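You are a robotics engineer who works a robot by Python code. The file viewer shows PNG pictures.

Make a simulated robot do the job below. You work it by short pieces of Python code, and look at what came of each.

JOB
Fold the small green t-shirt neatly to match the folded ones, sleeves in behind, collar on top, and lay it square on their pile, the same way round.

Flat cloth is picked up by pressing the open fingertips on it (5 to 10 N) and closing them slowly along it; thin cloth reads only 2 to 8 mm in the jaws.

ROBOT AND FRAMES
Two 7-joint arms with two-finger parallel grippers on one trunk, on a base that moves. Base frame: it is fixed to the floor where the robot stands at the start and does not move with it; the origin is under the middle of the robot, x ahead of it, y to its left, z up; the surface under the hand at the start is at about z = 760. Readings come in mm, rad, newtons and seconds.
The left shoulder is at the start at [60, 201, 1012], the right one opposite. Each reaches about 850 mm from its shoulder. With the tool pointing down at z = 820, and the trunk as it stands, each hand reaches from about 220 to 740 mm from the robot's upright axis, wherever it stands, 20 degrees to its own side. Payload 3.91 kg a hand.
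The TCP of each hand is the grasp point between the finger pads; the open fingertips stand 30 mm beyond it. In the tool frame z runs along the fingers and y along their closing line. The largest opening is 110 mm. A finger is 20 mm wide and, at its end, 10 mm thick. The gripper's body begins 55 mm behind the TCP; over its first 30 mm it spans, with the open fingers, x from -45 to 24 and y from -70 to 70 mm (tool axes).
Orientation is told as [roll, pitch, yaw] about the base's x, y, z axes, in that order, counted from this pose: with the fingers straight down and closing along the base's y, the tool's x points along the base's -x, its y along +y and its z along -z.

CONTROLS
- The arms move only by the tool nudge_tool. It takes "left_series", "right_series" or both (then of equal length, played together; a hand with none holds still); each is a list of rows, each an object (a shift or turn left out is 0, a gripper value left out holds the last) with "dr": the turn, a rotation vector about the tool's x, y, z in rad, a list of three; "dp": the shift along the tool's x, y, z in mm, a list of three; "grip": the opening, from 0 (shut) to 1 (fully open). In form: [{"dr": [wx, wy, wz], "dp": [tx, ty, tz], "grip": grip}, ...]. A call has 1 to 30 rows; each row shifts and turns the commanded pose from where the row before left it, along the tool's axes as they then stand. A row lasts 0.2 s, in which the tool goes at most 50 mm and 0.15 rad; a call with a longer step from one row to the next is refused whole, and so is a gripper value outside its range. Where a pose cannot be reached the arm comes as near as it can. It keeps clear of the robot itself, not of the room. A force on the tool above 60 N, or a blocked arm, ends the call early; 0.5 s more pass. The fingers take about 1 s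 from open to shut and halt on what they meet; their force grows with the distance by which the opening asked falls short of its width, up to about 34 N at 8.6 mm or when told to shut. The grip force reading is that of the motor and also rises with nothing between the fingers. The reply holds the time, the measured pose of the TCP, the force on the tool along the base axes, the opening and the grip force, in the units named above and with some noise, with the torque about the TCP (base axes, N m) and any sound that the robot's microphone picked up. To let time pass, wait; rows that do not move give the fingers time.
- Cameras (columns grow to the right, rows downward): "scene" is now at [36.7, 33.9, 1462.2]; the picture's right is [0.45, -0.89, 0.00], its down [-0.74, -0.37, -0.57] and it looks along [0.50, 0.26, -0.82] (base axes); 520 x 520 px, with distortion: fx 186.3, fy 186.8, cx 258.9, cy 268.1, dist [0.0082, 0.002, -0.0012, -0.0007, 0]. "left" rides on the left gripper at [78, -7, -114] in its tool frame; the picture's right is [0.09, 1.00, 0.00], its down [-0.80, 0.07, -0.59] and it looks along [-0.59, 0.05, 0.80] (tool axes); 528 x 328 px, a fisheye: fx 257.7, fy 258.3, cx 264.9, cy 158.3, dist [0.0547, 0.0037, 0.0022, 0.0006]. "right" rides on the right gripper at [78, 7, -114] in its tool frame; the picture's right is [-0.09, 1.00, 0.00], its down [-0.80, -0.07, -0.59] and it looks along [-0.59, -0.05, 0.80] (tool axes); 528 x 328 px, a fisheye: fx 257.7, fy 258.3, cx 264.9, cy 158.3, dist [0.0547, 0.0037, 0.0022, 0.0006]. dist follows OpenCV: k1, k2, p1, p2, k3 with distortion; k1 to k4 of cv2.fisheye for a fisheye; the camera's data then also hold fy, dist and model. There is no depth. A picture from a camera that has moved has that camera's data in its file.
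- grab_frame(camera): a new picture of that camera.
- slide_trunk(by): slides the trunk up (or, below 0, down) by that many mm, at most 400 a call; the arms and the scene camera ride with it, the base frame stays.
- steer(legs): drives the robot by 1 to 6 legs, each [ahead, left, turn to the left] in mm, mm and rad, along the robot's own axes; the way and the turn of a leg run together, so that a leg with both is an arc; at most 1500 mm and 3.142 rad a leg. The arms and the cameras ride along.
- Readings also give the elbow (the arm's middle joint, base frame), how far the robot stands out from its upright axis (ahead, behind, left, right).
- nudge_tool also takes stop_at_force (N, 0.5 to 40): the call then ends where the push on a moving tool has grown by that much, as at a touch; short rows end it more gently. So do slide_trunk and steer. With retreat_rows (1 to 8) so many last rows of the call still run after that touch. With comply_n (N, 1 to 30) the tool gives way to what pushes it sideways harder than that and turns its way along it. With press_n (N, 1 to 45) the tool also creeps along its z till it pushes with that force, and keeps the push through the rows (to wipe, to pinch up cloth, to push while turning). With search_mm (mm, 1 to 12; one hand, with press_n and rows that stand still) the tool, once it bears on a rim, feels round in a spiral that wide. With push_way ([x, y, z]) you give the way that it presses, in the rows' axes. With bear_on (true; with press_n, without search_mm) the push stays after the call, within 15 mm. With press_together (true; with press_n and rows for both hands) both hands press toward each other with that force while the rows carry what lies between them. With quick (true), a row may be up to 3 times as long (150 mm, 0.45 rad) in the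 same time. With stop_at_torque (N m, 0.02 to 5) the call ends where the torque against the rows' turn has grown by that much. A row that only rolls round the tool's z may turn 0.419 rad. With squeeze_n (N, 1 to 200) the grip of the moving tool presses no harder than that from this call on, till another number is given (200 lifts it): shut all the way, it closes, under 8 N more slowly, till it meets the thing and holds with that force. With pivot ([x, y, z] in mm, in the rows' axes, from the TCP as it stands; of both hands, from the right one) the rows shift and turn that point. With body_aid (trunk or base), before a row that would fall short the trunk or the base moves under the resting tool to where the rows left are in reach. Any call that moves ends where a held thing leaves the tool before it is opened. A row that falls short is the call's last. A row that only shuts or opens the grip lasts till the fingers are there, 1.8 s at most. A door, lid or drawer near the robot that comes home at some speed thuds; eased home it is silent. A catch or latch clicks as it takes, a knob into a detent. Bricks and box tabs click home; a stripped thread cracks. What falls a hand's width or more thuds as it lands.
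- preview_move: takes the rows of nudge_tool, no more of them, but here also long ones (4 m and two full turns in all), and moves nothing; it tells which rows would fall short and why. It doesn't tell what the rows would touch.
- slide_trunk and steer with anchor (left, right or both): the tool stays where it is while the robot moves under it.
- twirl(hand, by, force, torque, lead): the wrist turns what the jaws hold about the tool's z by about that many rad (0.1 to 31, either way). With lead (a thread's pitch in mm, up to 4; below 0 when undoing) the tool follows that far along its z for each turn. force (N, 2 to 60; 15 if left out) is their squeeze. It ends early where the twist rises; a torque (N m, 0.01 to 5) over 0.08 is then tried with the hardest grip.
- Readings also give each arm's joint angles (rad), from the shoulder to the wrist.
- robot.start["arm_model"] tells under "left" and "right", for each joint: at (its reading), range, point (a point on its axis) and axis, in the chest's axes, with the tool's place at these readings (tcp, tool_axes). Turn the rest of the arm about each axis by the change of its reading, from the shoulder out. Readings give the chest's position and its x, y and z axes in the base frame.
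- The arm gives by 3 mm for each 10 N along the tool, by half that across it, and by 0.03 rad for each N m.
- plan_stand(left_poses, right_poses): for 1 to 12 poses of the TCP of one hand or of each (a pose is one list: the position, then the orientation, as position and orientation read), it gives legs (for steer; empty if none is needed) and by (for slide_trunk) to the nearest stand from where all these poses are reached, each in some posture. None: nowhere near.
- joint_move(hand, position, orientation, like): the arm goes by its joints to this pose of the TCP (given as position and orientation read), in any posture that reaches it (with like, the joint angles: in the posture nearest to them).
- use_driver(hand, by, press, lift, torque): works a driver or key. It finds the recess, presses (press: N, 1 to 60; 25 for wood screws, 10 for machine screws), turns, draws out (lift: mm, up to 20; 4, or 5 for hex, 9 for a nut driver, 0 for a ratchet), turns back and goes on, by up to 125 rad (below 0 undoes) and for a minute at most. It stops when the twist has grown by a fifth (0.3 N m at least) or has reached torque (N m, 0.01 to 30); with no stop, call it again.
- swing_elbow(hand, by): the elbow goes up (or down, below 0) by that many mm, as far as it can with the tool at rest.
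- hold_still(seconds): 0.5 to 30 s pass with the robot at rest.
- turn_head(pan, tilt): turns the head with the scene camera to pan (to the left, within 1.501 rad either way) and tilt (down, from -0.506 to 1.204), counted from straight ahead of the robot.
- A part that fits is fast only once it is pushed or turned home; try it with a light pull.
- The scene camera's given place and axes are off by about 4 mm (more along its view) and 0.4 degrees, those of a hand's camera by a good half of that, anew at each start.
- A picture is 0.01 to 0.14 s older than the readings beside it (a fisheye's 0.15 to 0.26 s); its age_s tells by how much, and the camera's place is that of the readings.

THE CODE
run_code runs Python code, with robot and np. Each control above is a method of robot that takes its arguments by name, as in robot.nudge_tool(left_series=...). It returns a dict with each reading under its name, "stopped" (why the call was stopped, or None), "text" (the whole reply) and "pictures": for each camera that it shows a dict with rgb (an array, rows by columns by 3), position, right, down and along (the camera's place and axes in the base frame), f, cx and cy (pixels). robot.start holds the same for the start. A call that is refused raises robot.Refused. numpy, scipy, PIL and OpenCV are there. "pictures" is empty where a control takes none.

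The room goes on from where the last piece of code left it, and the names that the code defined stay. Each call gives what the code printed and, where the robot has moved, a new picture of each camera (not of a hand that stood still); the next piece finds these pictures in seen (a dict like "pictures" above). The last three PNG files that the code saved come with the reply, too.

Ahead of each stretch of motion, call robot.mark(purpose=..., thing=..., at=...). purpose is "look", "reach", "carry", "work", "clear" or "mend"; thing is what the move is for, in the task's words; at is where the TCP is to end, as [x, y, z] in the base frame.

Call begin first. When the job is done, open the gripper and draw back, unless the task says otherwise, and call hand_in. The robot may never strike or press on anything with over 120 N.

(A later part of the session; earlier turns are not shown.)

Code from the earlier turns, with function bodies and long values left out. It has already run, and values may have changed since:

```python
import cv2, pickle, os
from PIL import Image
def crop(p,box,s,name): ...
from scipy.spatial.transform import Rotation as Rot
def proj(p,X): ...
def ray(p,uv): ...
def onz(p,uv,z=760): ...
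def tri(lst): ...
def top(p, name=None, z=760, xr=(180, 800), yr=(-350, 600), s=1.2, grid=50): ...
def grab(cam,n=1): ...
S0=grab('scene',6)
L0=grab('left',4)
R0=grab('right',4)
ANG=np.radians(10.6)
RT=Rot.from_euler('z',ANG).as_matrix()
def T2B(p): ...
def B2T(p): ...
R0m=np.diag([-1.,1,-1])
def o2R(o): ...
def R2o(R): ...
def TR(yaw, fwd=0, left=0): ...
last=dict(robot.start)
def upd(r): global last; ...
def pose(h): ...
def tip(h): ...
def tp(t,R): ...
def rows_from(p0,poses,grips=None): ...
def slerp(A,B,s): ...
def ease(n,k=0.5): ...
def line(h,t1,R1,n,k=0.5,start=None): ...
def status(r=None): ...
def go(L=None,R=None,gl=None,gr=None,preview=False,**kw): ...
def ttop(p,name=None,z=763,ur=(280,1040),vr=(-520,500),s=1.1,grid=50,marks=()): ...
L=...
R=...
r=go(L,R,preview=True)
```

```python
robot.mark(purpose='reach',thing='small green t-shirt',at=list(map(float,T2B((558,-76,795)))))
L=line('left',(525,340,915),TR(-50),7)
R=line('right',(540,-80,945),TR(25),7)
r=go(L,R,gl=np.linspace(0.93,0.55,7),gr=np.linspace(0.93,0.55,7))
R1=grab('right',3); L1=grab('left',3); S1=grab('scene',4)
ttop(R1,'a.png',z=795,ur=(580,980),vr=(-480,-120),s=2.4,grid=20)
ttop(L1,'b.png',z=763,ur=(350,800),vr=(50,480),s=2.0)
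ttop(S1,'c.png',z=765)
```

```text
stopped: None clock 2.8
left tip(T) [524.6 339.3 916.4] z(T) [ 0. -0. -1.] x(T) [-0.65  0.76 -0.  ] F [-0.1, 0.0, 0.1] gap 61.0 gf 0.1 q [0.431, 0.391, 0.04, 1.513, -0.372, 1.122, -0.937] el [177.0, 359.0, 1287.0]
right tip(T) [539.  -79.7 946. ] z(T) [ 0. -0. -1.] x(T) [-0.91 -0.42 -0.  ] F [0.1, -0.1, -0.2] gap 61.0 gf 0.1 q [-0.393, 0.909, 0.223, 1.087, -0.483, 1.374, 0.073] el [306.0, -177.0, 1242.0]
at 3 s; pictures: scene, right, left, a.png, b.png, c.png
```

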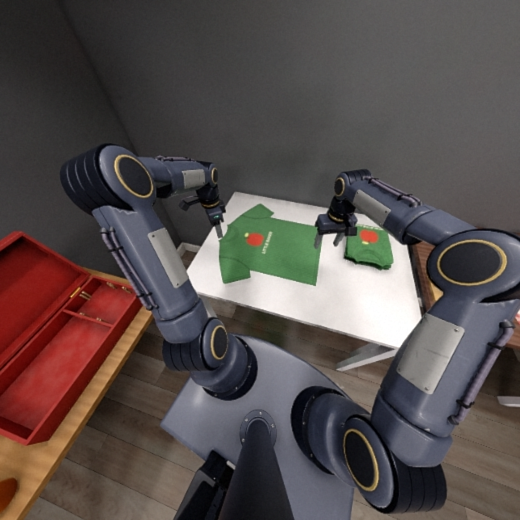

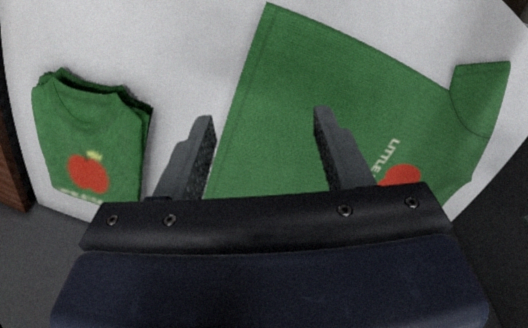

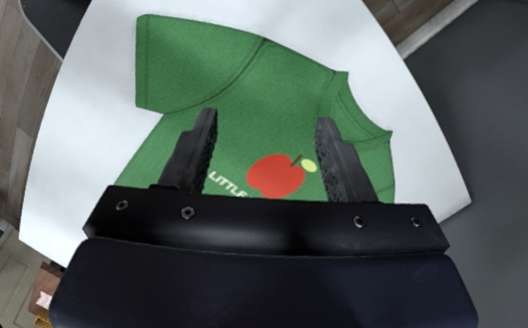

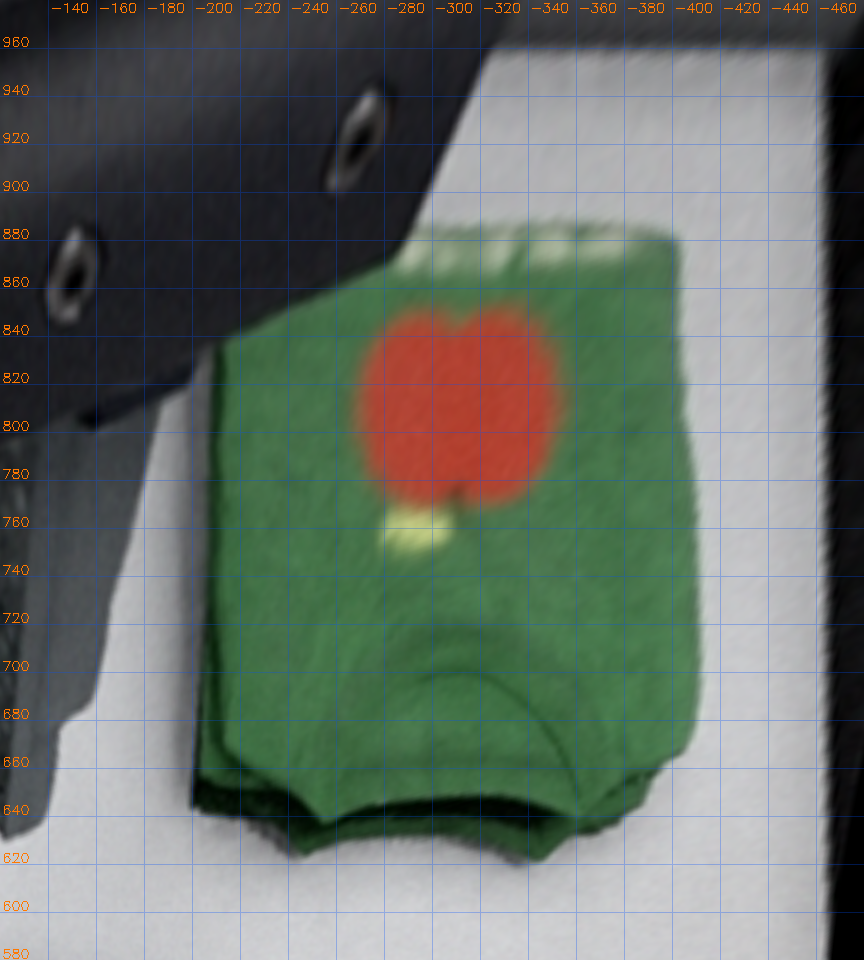

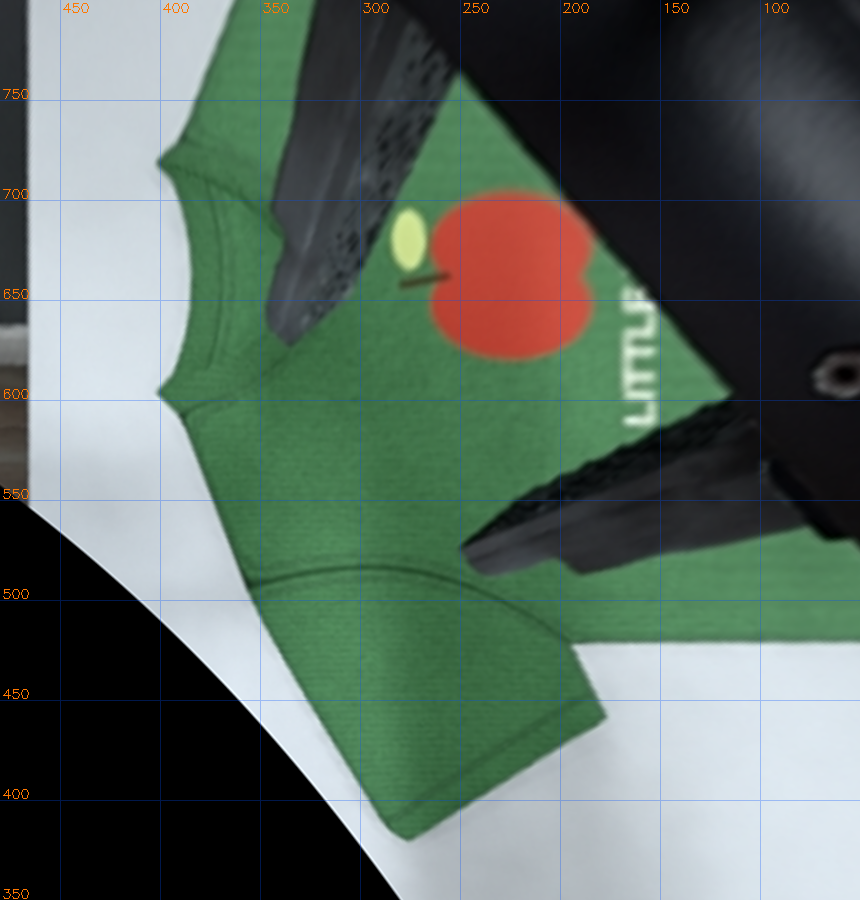

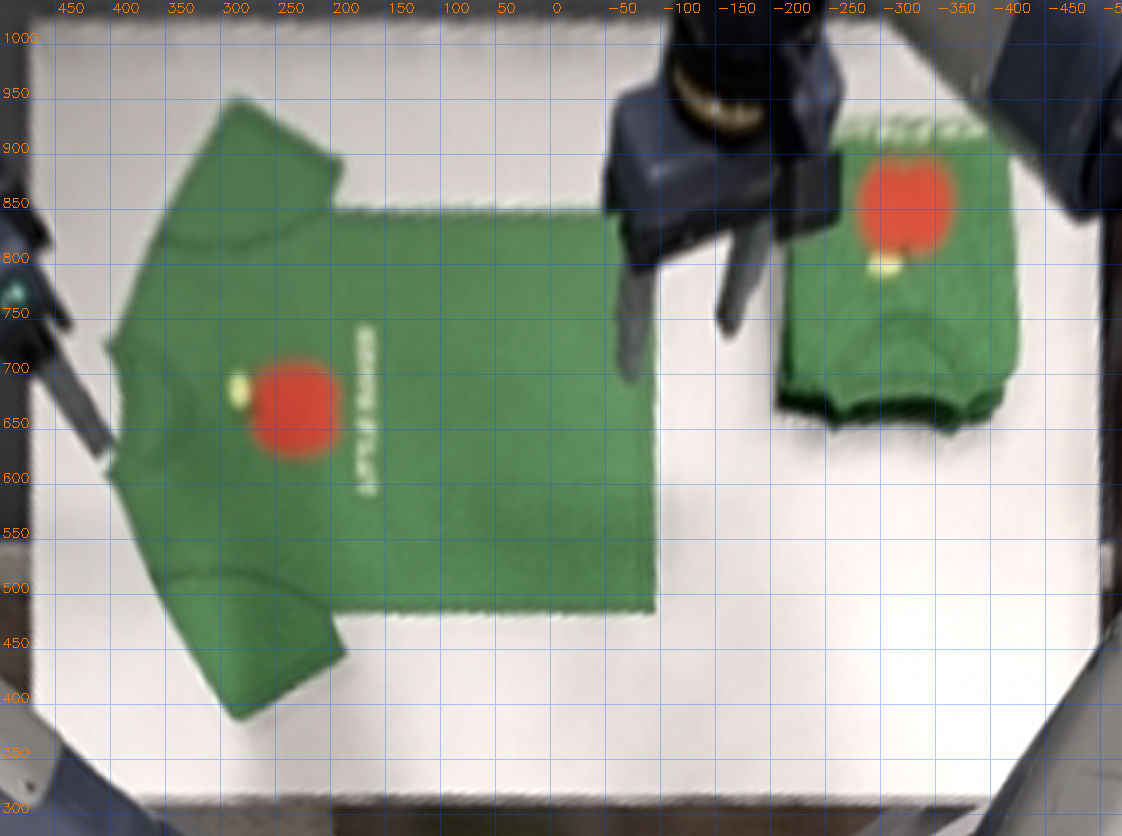

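```python
def blob(p,near,kind,rad=25):
    im=p['rgb'].astype(float); H,W,_=im.shape
    yy,xx=np.mgrid[:H,:W]
    r_,g_,b_=im[...,0],im[...,1],im[...,2]
    if kind=='red': m=(r_>1.3*g_)&(r_>80)
    else: m=(r_>0.75*g_)&(g_>b_*1.15)&(g_>=r_*0.98)&(r_>120)
    m&=np.hypot(xx-near[0],yy-near[1])<rad
    return np.array([xx[m].mean(),yy[m].mean()]),m.sum()
for nm,X,ps in(('pile',(810,-311,795),(L0,R1,S1)),('shirt',(660,225,763),(R0,L1,S1))):
    l=[]
    for p in ps:
        c,n=blob(p,proj(p,T2B(X)),'red',40 if p is not S1 else 15); l.append((p,c)); print(nm,c,n)
    X,e=tri(l);print(nm,B2T(X),e); X,e=tri(l[:2]);print(nm,B2T(X),e)
im=L1['rgb'].astype(float); im=np.clip(255*(im/255)**0.6,0,255).astype(np.uint8)
crop(dict(rgb=im),(0,0,150,328),3,'a.png')
crop(dict(rgb=im),(0,0,110,110),8,'b.png')
for uv in [(20,0),(40,40),(58,57),(30,30),(85,8),(65,50)]:
    print(uv,[np.round(onz(L1,uv,z)[:2]) for z in (100,200,300,400,700,780)])
```

```text
pile [ 35.726979   252.33441034] 619
pile [ 87.57692308 173.46601073] 1118
pile [368.48087432 235.87978142] 183
pile [ 742.93698233 -271.15550493  861.29264895] [array([-0.5, -4.4]), array([-3.4,  5. ]), array([-0.9, -0.8])]
pile [ 738.06602538 -262.93456958  866.38848962] [array([-0.8, -3.7]), array([-0.5,  6.6])]
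shirt [452.39755352 127.90417941] 981
shirt [275.03701745 175.88947647] 1891
shirt [254.63428571 239.00571429] 175
shirt [660.19404202 227.91962628 765.51528236] [array([1.5, 1.5]), array([0.8, 0.5]), array([0.2, 1.1])]
shirt [659.39612953 226.48721249 762.41784798] [array([0.1, 0.5]), array([-0.4, -0.6])]
(20, 0) [array([-295., -317.]), array([-223., -235.]), array([-152., -152.]), array([-81., -70.]), array([132., 177.]), array([189., 243.])]
(40, 40) [array([-100., -377.]), array([ -49., -289.]), array([   2., -200.]), array([  53., -111.]), array([205., 155.]), array([246., 226.])]
(58, 57) [array([  20., -364.]), array([  59., -277.]), array([  97., -189.]), array([ 135., -102.]), array([250., 160.]), array([281., 230.])]
(30, 30) [array([-171., -383.]), array([-112., -294.]), array([ -54., -205.]), array([   4., -115.]), array([179., 153.]), array([225., 224.])]
(85, 8) [array([ -9., -97.]), array([ 32., -37.]), array([73., 22.]), array([115.,  82.]), array([239., 260.]), array([272., 308.])]
(65, 50) [array([  29., -308.]), array([  67., -227.]), array([ 104., -145.]), array([142., -64.]), array([254., 181.]), array([284., 246.])]
at 3 s; pictures: a.png, b.png
```

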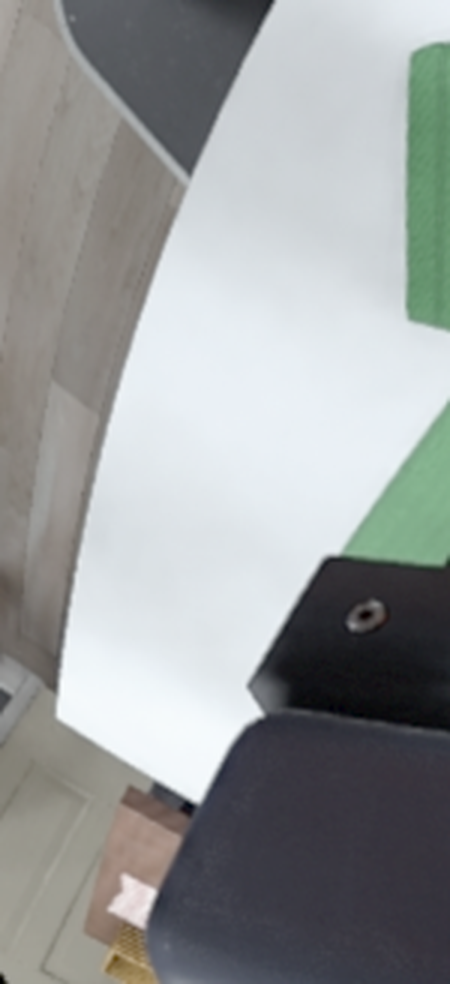

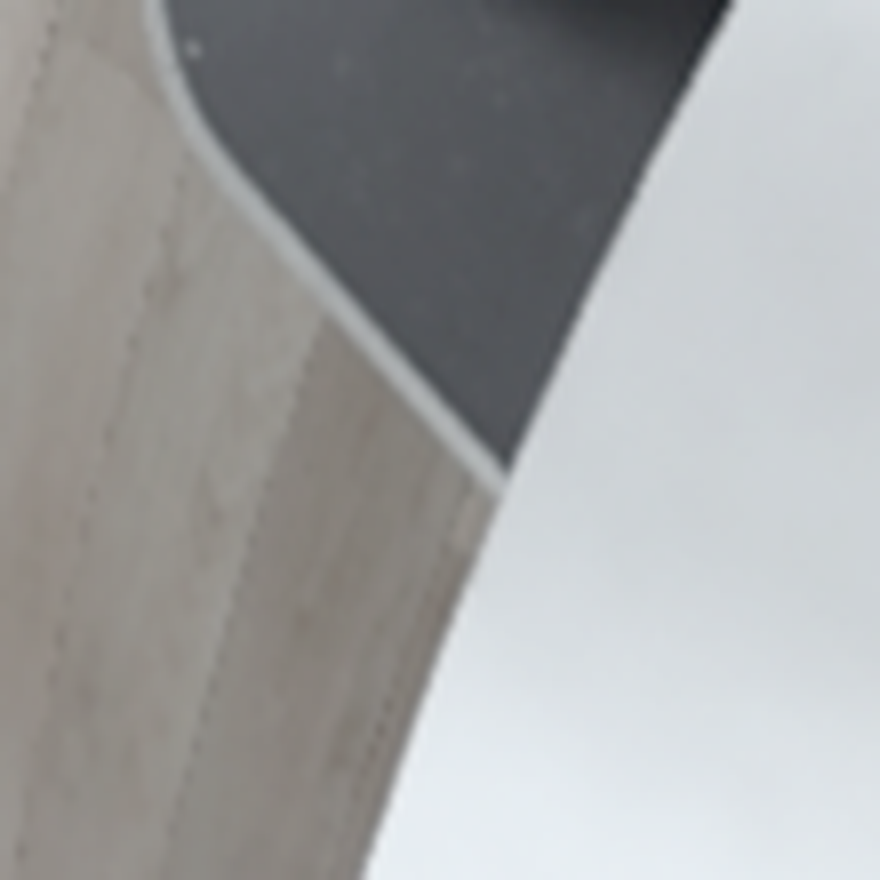

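```python
l=[]
for p,c0,rad in((L0,(54,243),15),(R1,(87,173),40),(S1,(368,236),15)):
    c,n=blob(p,c0,'red',rad); l.append((p,c)); print(c,n)
for ll in (l,l[:2],l[1:]):
    X,e=tri(ll);print(B2T(X),e)
# base outline
for z in (190,200,210):
    print(z,[np.round(onz(L1,(a/8-.5,b/8-.5),z)[:2]) for a,b in [(143,0),(155,70),(190,145),(240,215),(330,315),(497,497)]])
L=line('left',(560,342,790),TR(-90),6)
R=line('right',(559,-76,790),TR(90),9)
L=line('left',(560,342,790),TR(-90),9)
r=go(L,R,gl=0.5,gr=0.5)
R2=grab('right',3); L2=grab('left',3)
ttop(R2,'a.png',z=762,ur=(440,700),vr=(-160,140),s=3,grid=20)
ttop(L2,'b.png',z=762,ur=(420,720),vr=(150,450),s=3,grid=20)
```

```text
[ 53.00434783 242.02608696] 230
[ 87.57692308 173.46601073] 1118
[368.48087432 235.87978142] 183
[ 809.08747368 -308.06216329  795.64209827] [array([0. , 0.8]), array([0.7, 1.2]), array([0.1, 0.9])]
[ 810.31364913 -311.5499502   792.21660975] [array([0. , 0.1]), array([ 0. , -0.1])]
[ 785.23184545 -295.45719968  817.78131644] [array([-0.5,  1.6]), array([-0.2,  0.6])]
190 [array([-243., -252.]), array([-216., -274.]), array([-176., -288.]), array([-129., -293.]), array([ -54., -291.]), array([  79., -288.])]
200 [array([-236., -243.]), array([-209., -266.]), array([-169., -279.]), array([-123., -284.]), array([ -49., -282.]), array([  83., -279.])]
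210 [array([-229., -235.]), array([-202., -257.]), array([-163., -271.]), array([-117., -275.]), array([ -44., -273.]), array([  86., -270.])]
Traceback (most recent call last):
  File "code8", line 12, in <module>
    r=go(L,R,gl=0.5,gr=0.5)
  File "code5", line 45, in go
    r=upd(robot.nudge_tool(**a,**kw)); status(r); return r
          ~~~~~~~~~~~~~~~~^^^^^^^^^^
Refused: row 4 steps farther than a row can; nothing moved
at 3 s; pictures: scene
```

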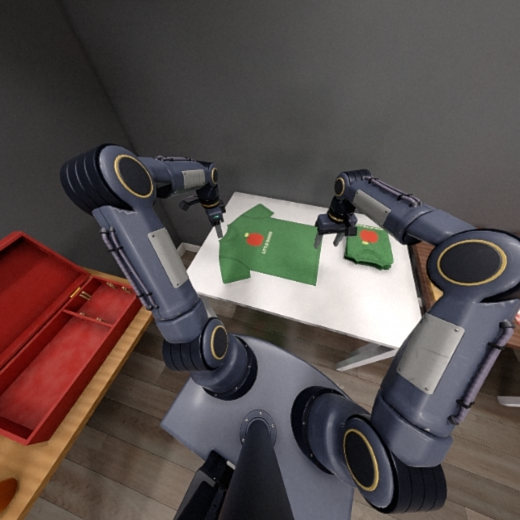

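```python
R=line('right',(559,-76,790),TR(90),11)
L=line('left',(560,342,790),TR(-90),11)
r=go(L,R,gl=0.5,gr=0.5)
R2=grab('right',3); L2=grab('left',3)
ttop(R2,'a.png',z=762,ur=(440,700),vr=(-160,140),s=3,grid=20)
ttop(L2,'b.png',z=762,ur=(420,720),vr=(150,450),s=3,grid=20)
```

```text
stopped: None clock 5.4
left tip(T) [559.3 341.2 789.6] z(T) [ 0.  0. -1.] x(T) [0.01 1.   0.  ] F [0.1, 0.1, 0.4] gap 54.9 gf 0.0 q [0.557, 0.686, 0.131, 1.456, -0.513, 0.906, -1.552] el [242.0, 397.0, 1219.0]
right tip(T) [558.7 -75.9 790.2] z(T) [ 0.  0. -1.] x(T) [ 0. -1.  0.] F [0.1, 0.0, 0.4] gap 54.9 gf 0.1 q [-0.234, 1.182, 0.354, 1.124, -0.728, 1.136, -0.955] el [364.0, -177.0, 1157.0]
at 5 s; pictures: scene, right, left, a.png, b.png
```

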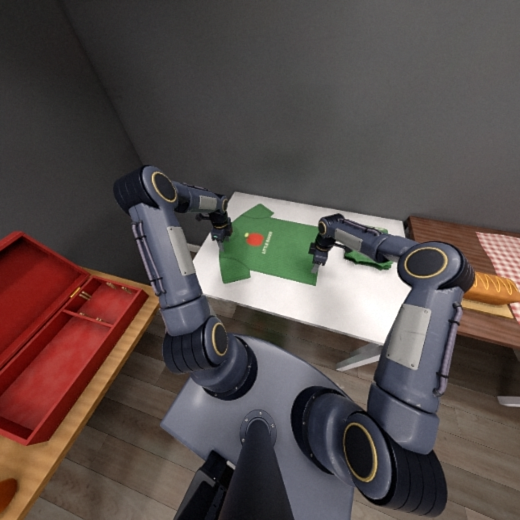

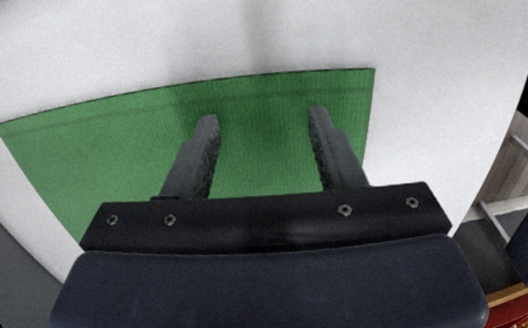

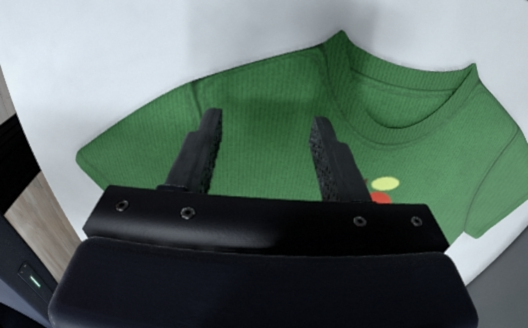

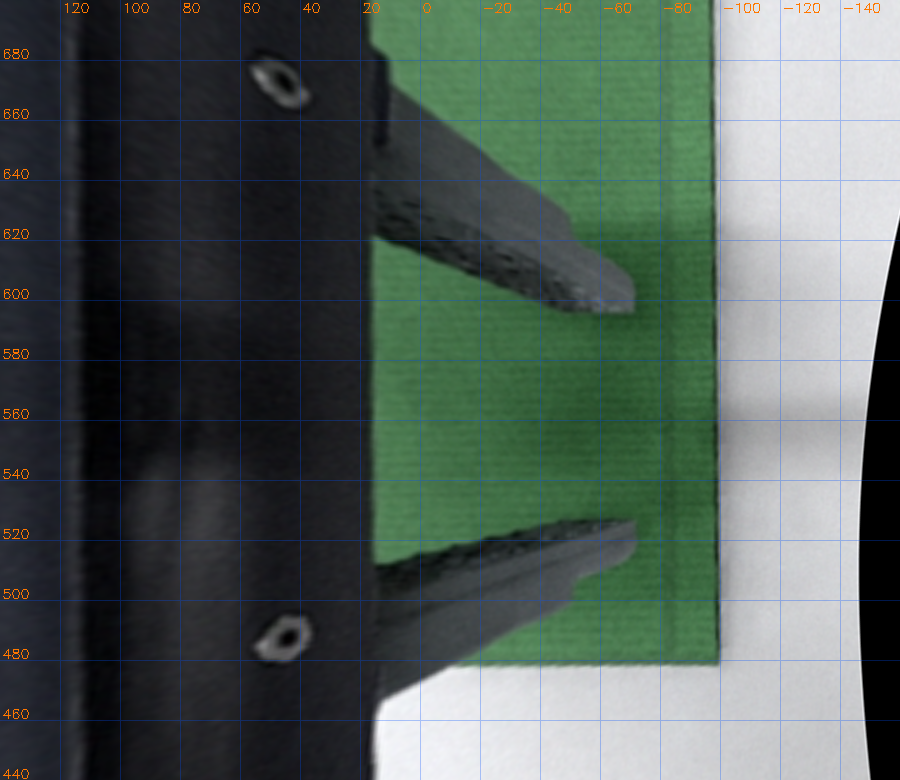

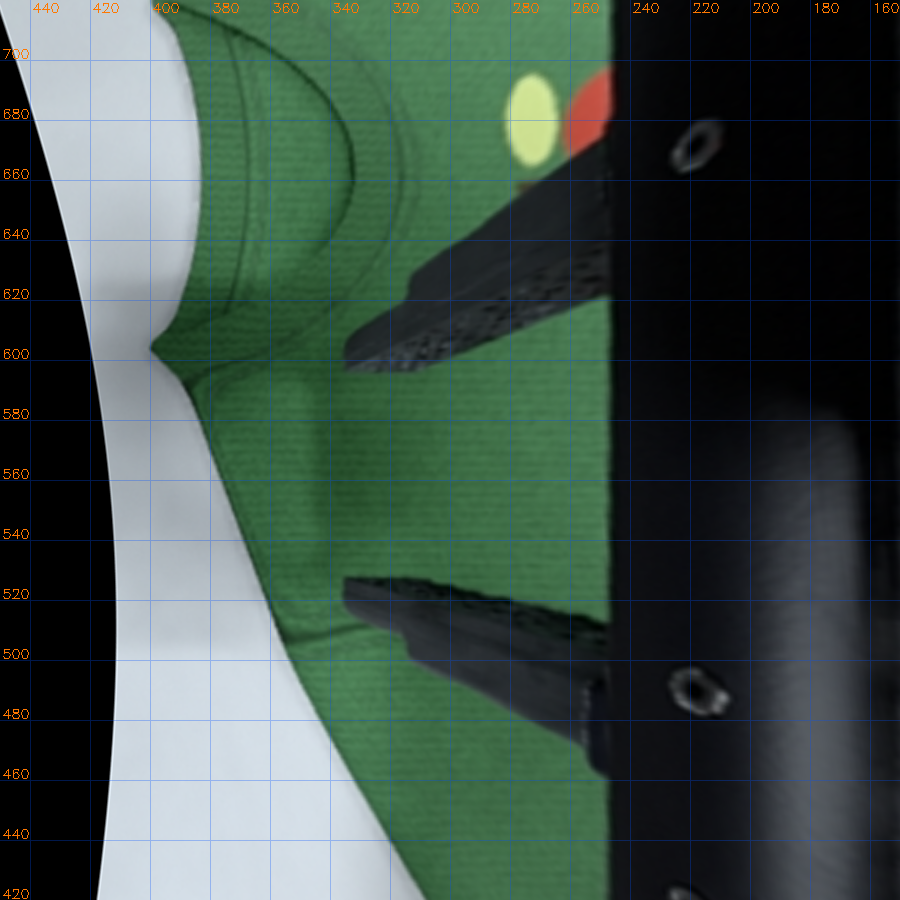

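```python
L=line('left',(560,345,767),TR(-90),3)
R=line('right',(559.5,-77,767),TR(90),3)
r=go(L,R)
z=[dict(dp=[0,0,0])]*3
r=upd(robot.nudge_tool(left_series=z,right_series=z,press_n=7)); status(r); print(r['text'])
```

```text
stopped: None clock 6.3
left tip(T) [559.2 345.7 767.5] z(T) [-0. -0. -1.] x(T) [-0.  1. -0.] F [0.0, 0.0, 0.2] gap 54.9 gf 0.1 q [0.571, 0.73, 0.12, 1.447, -0.52, 0.866, -1.548] el [250.0, 402.0, 1207.0]
right tip(T) [559.3 -76.6 766.8] z(T) [ 0.  0. -1.] x(T) [ 0. -1.  0.] F [0.4, -0.2, 0.1] gap 54.9 gf 0.1 q [-0.225, 1.22, 0.339, 1.121, -0.738, 1.096, -0.949] el [369.0, -175.0, 1145.0]
stopped: None clock 7.2
left tip(T) [559.7 345.7 762.3] z(T) [-0.  0. -1.] x(T) [-0.  1.  0.] F [-0.9, 0.3, 6.3] gap 54.9 gf 0.1 q [0.571, 0.744, 0.117, 1.443, -0.524, 0.853, -1.545] el [253.0, 403.0, 1203.0]
right tip(T) [559.4 -76.4 762.2] z(T) [ 0.  0. -1.] x(T) [ 0. -1. -0.] F [-1.5, 0.4, 7.1] gap 54.9 gf 0.0 q [-0.223, 1.23, 0.335, 1.117, -0.74, 1.087, -0.951] el [371.0, -173.0, 1142.0]
clock: 7.2
left_position: [486.6, 442.7, 792.3]
left_orientation: [0.0, 0.002, -1.382]
left_contact_force: [-0.9, 0.3, 6.3]
left_mean force: [-0.16, 0.19, 1.83]
left_moment: [0.02, 0.04, 0.0]
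left_finger_gap: 54.9
left_grasp_force: 0.1
left_joint angles: [0.571, 0.744, 0.117, 1.443, -0.524, 0.853, -1.545]
left_elbow: [253.0, 403.0, 1203.0]
right_position: [563.9, 27.7, 792.2]
right_orientation: [-0.002, -0.002, 1.757]
right_contact_force: [-1.5, 0.4, 7.1]
right_mean force: [-0.21, 0.1, 2.5]
right_moment: [0.02, 0.08, 0.0]
right_finger_gap: 54.9
right_grasp_force: 0.0
right_joint angles: [-0.223, 1.23, 0.335, 1.117, -0.74, 1.087, -0.951]
right_elbow: [371.0, -173.0, 1142.0]
left joints allow a turn about the tool's z of: [1.745, -5.585]
right joints allow a turn about the tool's z of: [4.712, -2.094]
trunk travel left (down, up): [-456.0, 134.0]
robot x, y, heading: [-1.7, 0.5, 0.004]
stands out: [620.0, 290.0, 540.0, 290.0]
chest position: [1.6, 1.0, 1011.9]
chest axes: [[1.0, 0.0001, -0.0016], [-0.0001, 1.0, -0.0009], [0.0016, 0.0009, 1.0]]
head pan, tilt: [0.469, 0.967]
at 7 s; pictures: scene, right, left
```

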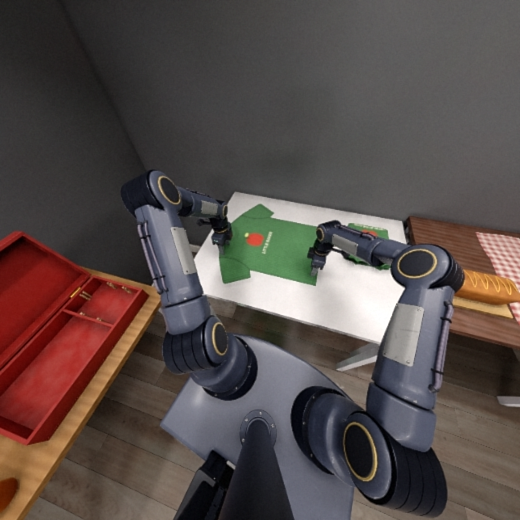

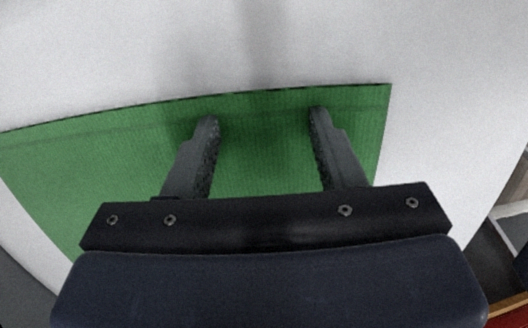

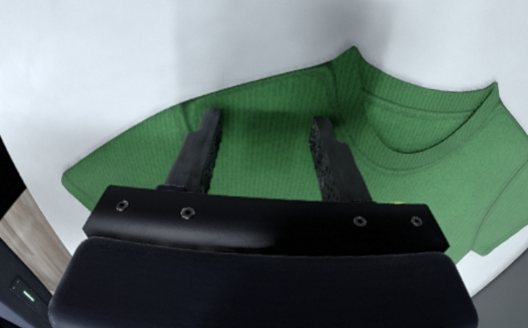

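```python
gs=[0.44,0.38,0.32,0.26,0.20,0.14,0.0,0.0,0.0]
z=[dict(dp=[0,0,0],grip=g) for g in gs]
r=upd(robot.nudge_tool(left_series=z,right_series=z,press_n=7)); status(r)
def both(n=2,box=(0,0,528,328),s=2):
    global Lc,Rc
    Lc=grab('left',n);Rc=grab('right',n)
    crop(Lc,box,s,'a.png');crop(Rc,box,s,'b.png')
both(2,(100,20,440,220),3)
```

```text
stopped: None clock 15.4
left tip(T) [560.8 345.5 762.3] z(T) [ 0.  0. -1.] x(T) [-0.  1.  0.] F [0.1, -0.3, 7.9] gap 6.3 gf 5.5 q [0.569, 0.744, 0.115, 1.443, -0.525, 0.85, -1.543] el [253.0, 402.0, 1203.0]
right tip(T) [559.6 -76.6 762.4] z(T) [ 0.  0. -1.] x(T) [-0.01 -1.   -0.  ] F [0.5, 1.4, 5.6] gap 4.0 gf 34.2 q [-0.227, 1.229, 0.332, 1.119, -0.737, 1.084, -0.942] el [370.0, -173.0, 1143.0]
at 15 s; pictures: scene, right, left, a.png, b.png
```

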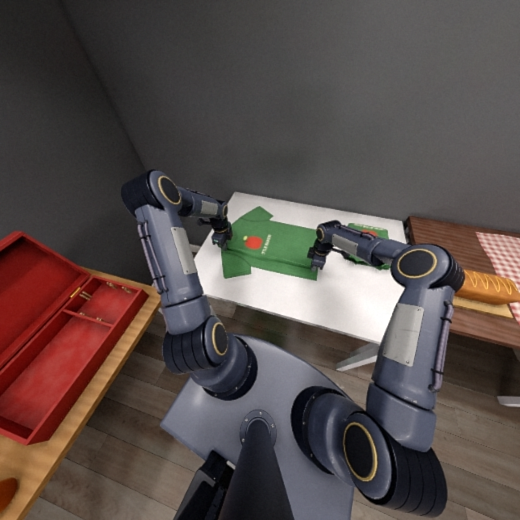

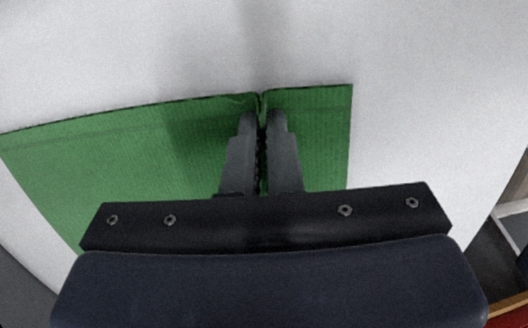

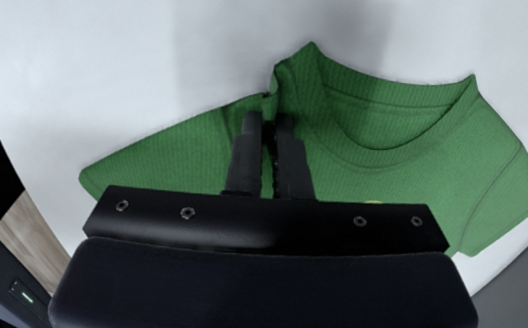

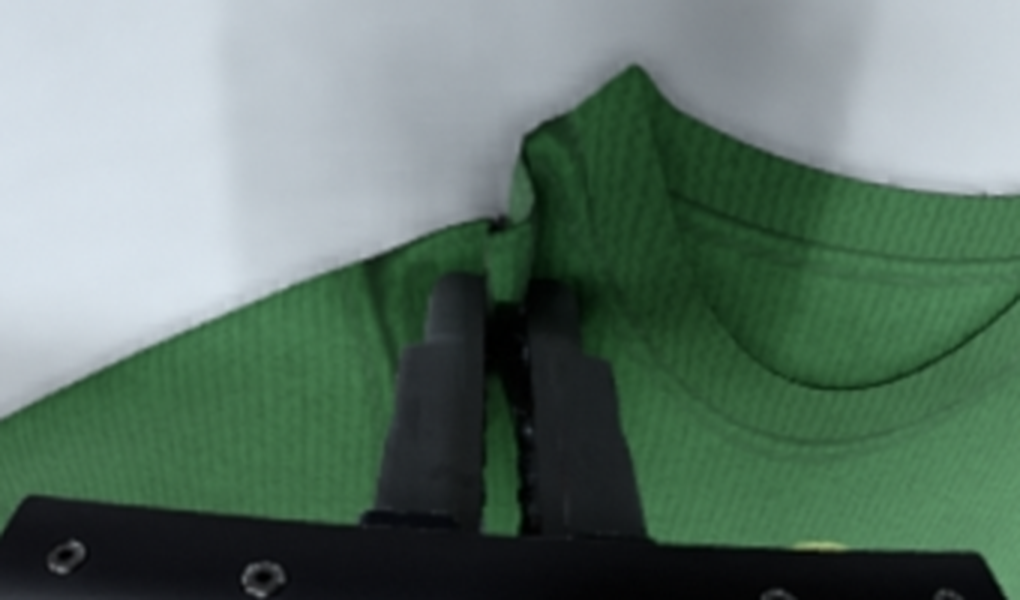

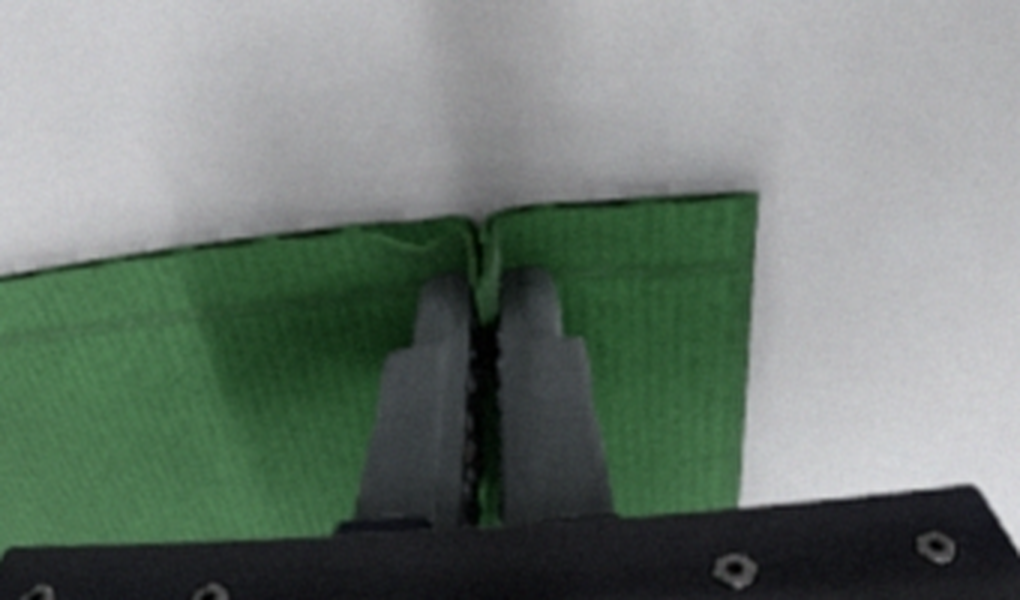

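```python
r=robot.grab_frame(camera='scene'); print(r['text'])
upd(r)
Lc=grab('left',6);Rc=grab('right',6);Sc=grab('scene',5)
def gam(p,g=0.7): return dict(rgb=np.clip(255*(p['rgb']/255.)**g,0,255).astype(np.uint8))
crop(gam(Lc),(210,40,330,150),8,'a.png');crop(gam(Rc),(200,70,320,160),8,'b.png')
ttop(Sc,'c.png',z=768)
```

```text
taken
at 15 s; pictures: a.png, b.png, c.png
```

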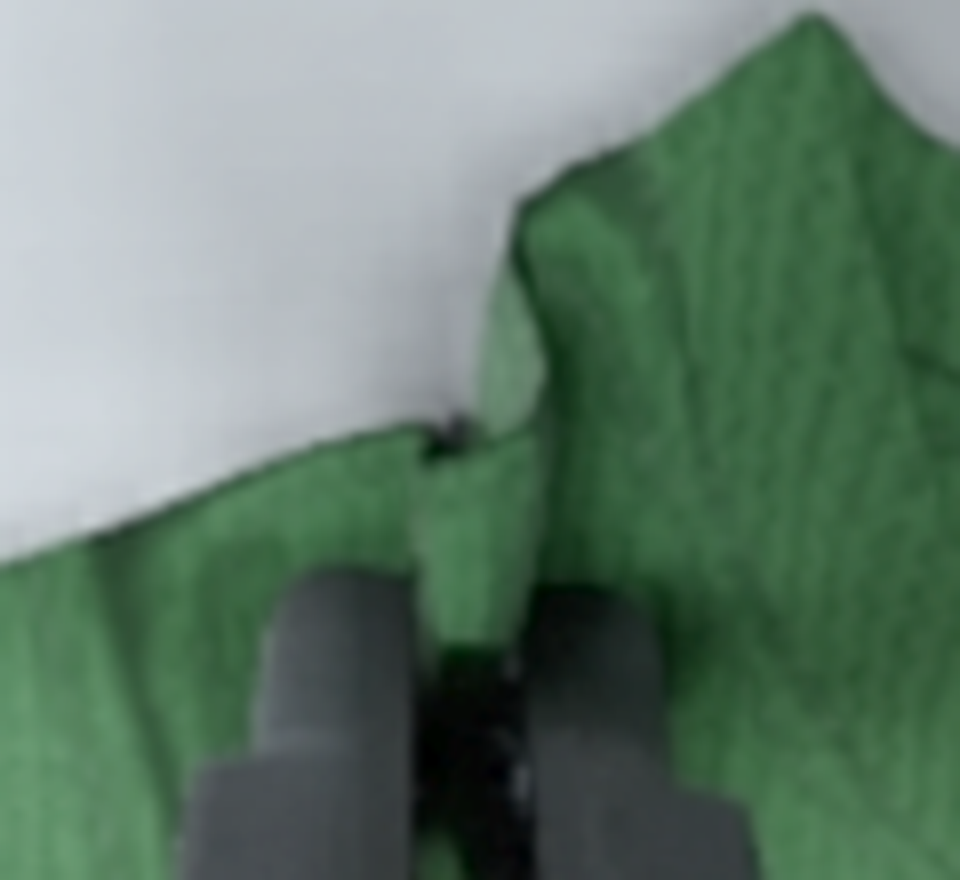

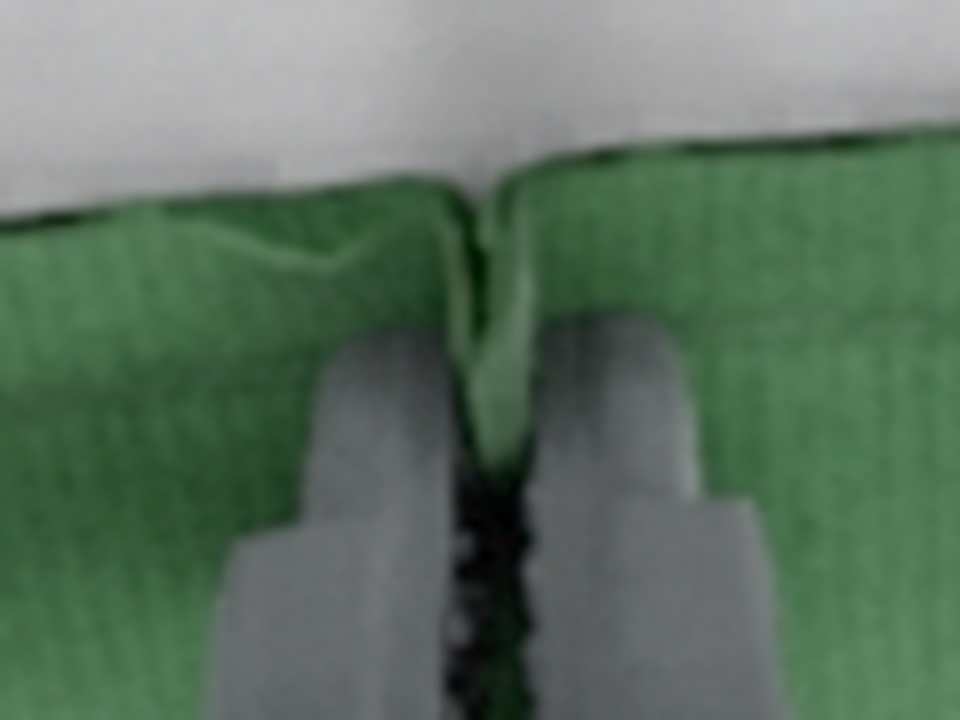

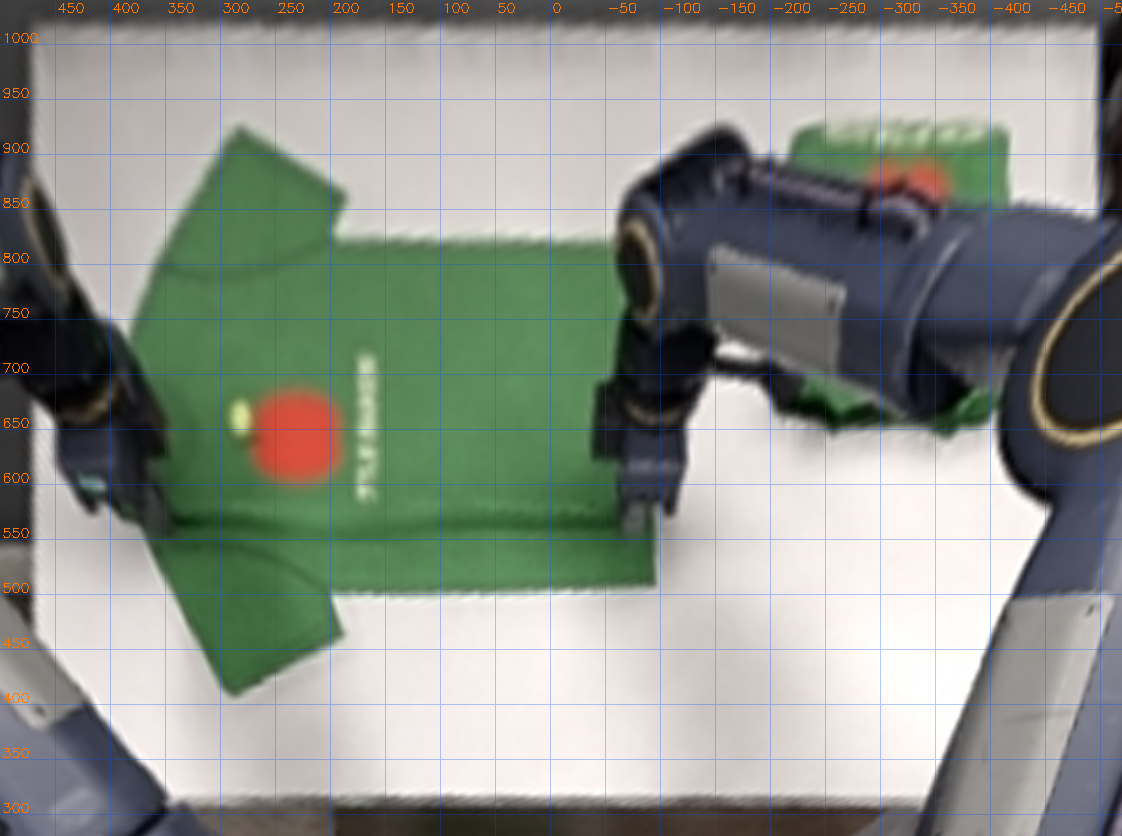

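```python
robot.mark(purpose='work',thing='small green t-shirt (fold the sleeves in behind)',at=list(map(float,T2B((530,345,990)))))
L=line('left',(535,347,960),TR(-90),12,k=0.8)
R=line('right',(535,-78,960),TR(90),12,k=0.8)
r=go(L,R,gl=0,gr=0)
def views(box=(170,130,420,340),s=4):
    global Lc,Rc,Sc
    Lc=grab('left',3);Rc=grab('right',3);Sc=grab('scene',4)
    crop(gam(Lc,0.8),(0,0,528,240),2,'a.png');crop(gam(Rc,0.8),(0,0,528,240),2,'b.png');crop(Sc,box,s,'c.png')
views()
```

```text
stopped: None clock 18.3
left tip(T) [534.8 347.6 956.9] z(T) [-0.01 -0.   -1.  ] x(T) [ 0.01  1.   -0.  ] F [0.5, -1.1, -0.4] gap 3.8 gf 34.1 q [0.515, 0.387, 0.187, 1.386, -0.415, 1.283, -1.635] el [171.0, 368.0, 1284.0]
right tip(T) [535.8 -77.7 957.2] z(T) [-0. -0. -1.] x(T) [ 0. -1. -0.] F [0.2, 0.9, -0.4] gap 4.0 gf 34.5 q [-0.318, 0.922, 0.407, 1.072, -0.609, 1.447, -0.995] el [316.0, -193.0, 1233.0]
at 19 s; pictures: scene, right, left, a.png, b.png, c.png
```

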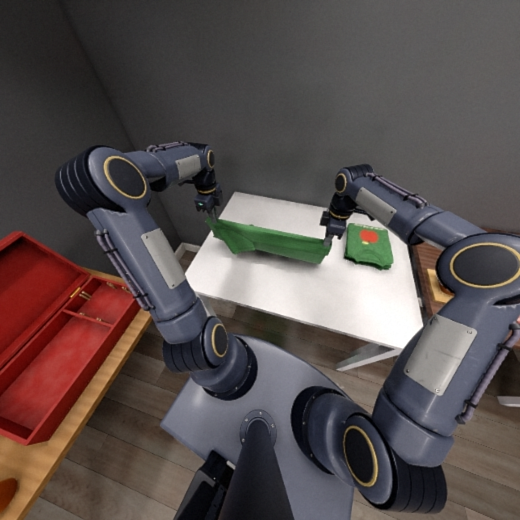

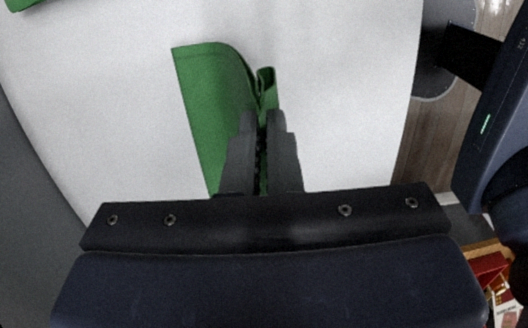

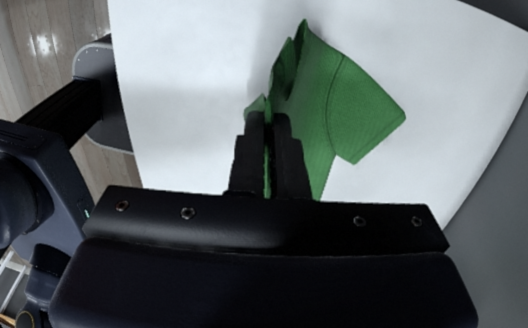

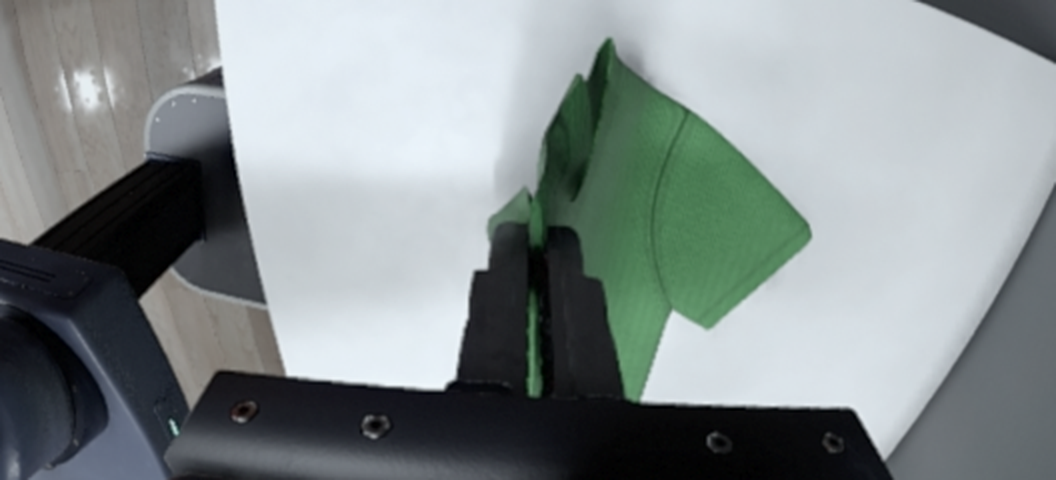

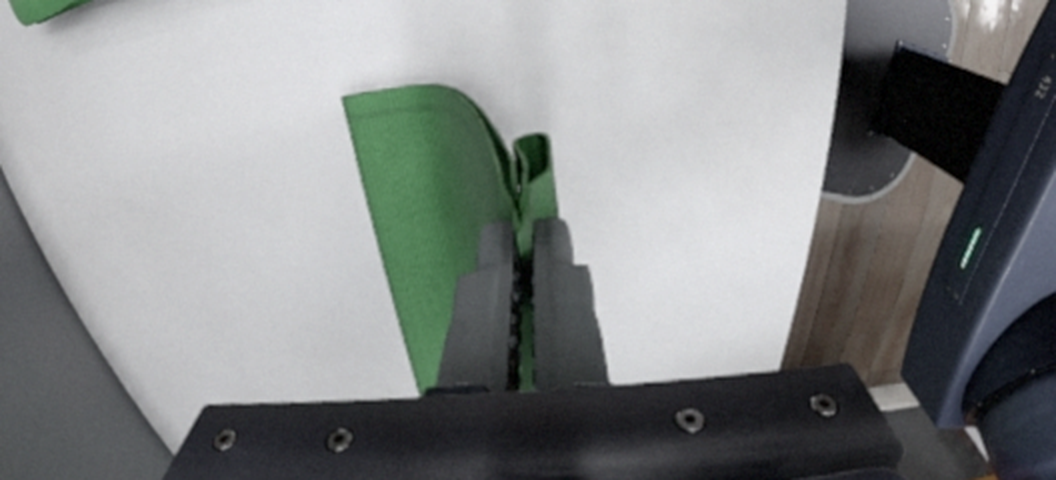

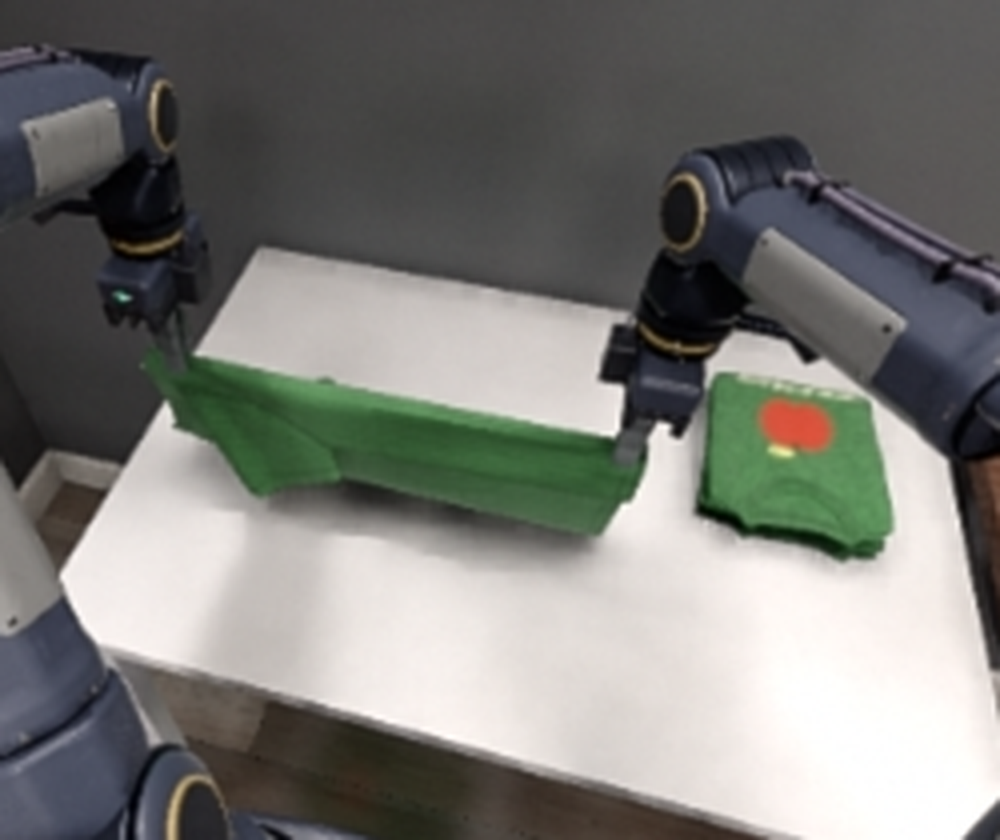

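```python
robot.mark(purpose='work',thing='small green t-shirt (fold the sleeves in behind)',at=list(map(float,T2B((430,287,1170)))))
L=line('left',(435,287,1138),TR(-90,12),12,k=0.9)
R=line('right',(435,-138,1138),TR(90,12),12,k=0.9)
go(L,R,preview=True)
r=go(L,R)
views((150,110,420,350))
```

```text
every row is in reach
stopped: None clock 22.1
left tip(T) [ 435.1  287.2 1138. ] z(T) [ 0.21  0.   -0.98] x(T) [-0.  1.  0.] F [0.1, -1.0, -0.3] gap 3.8 gf 33.9 q [0.401, -0.131, 0.281, 1.529, -0.321, 1.477, -1.552] el [20.0, 300.0, 1333.0]
right tip(T) [ 434.9 -139.6 1138.2] z(T) [ 0.2   0.   -0.98] x(T) [ 0. -1. -0.] F [0.0, 1.1, -0.4] gap 4.0 gf 33.9 q [-0.291, 0.374, 0.48, 1.318, -0.532, 1.553, -1.021] el [178.0, -276.0, 1320.0]
at 23 s; pictures: scene, right, left, a.png, b.png, c.png
```

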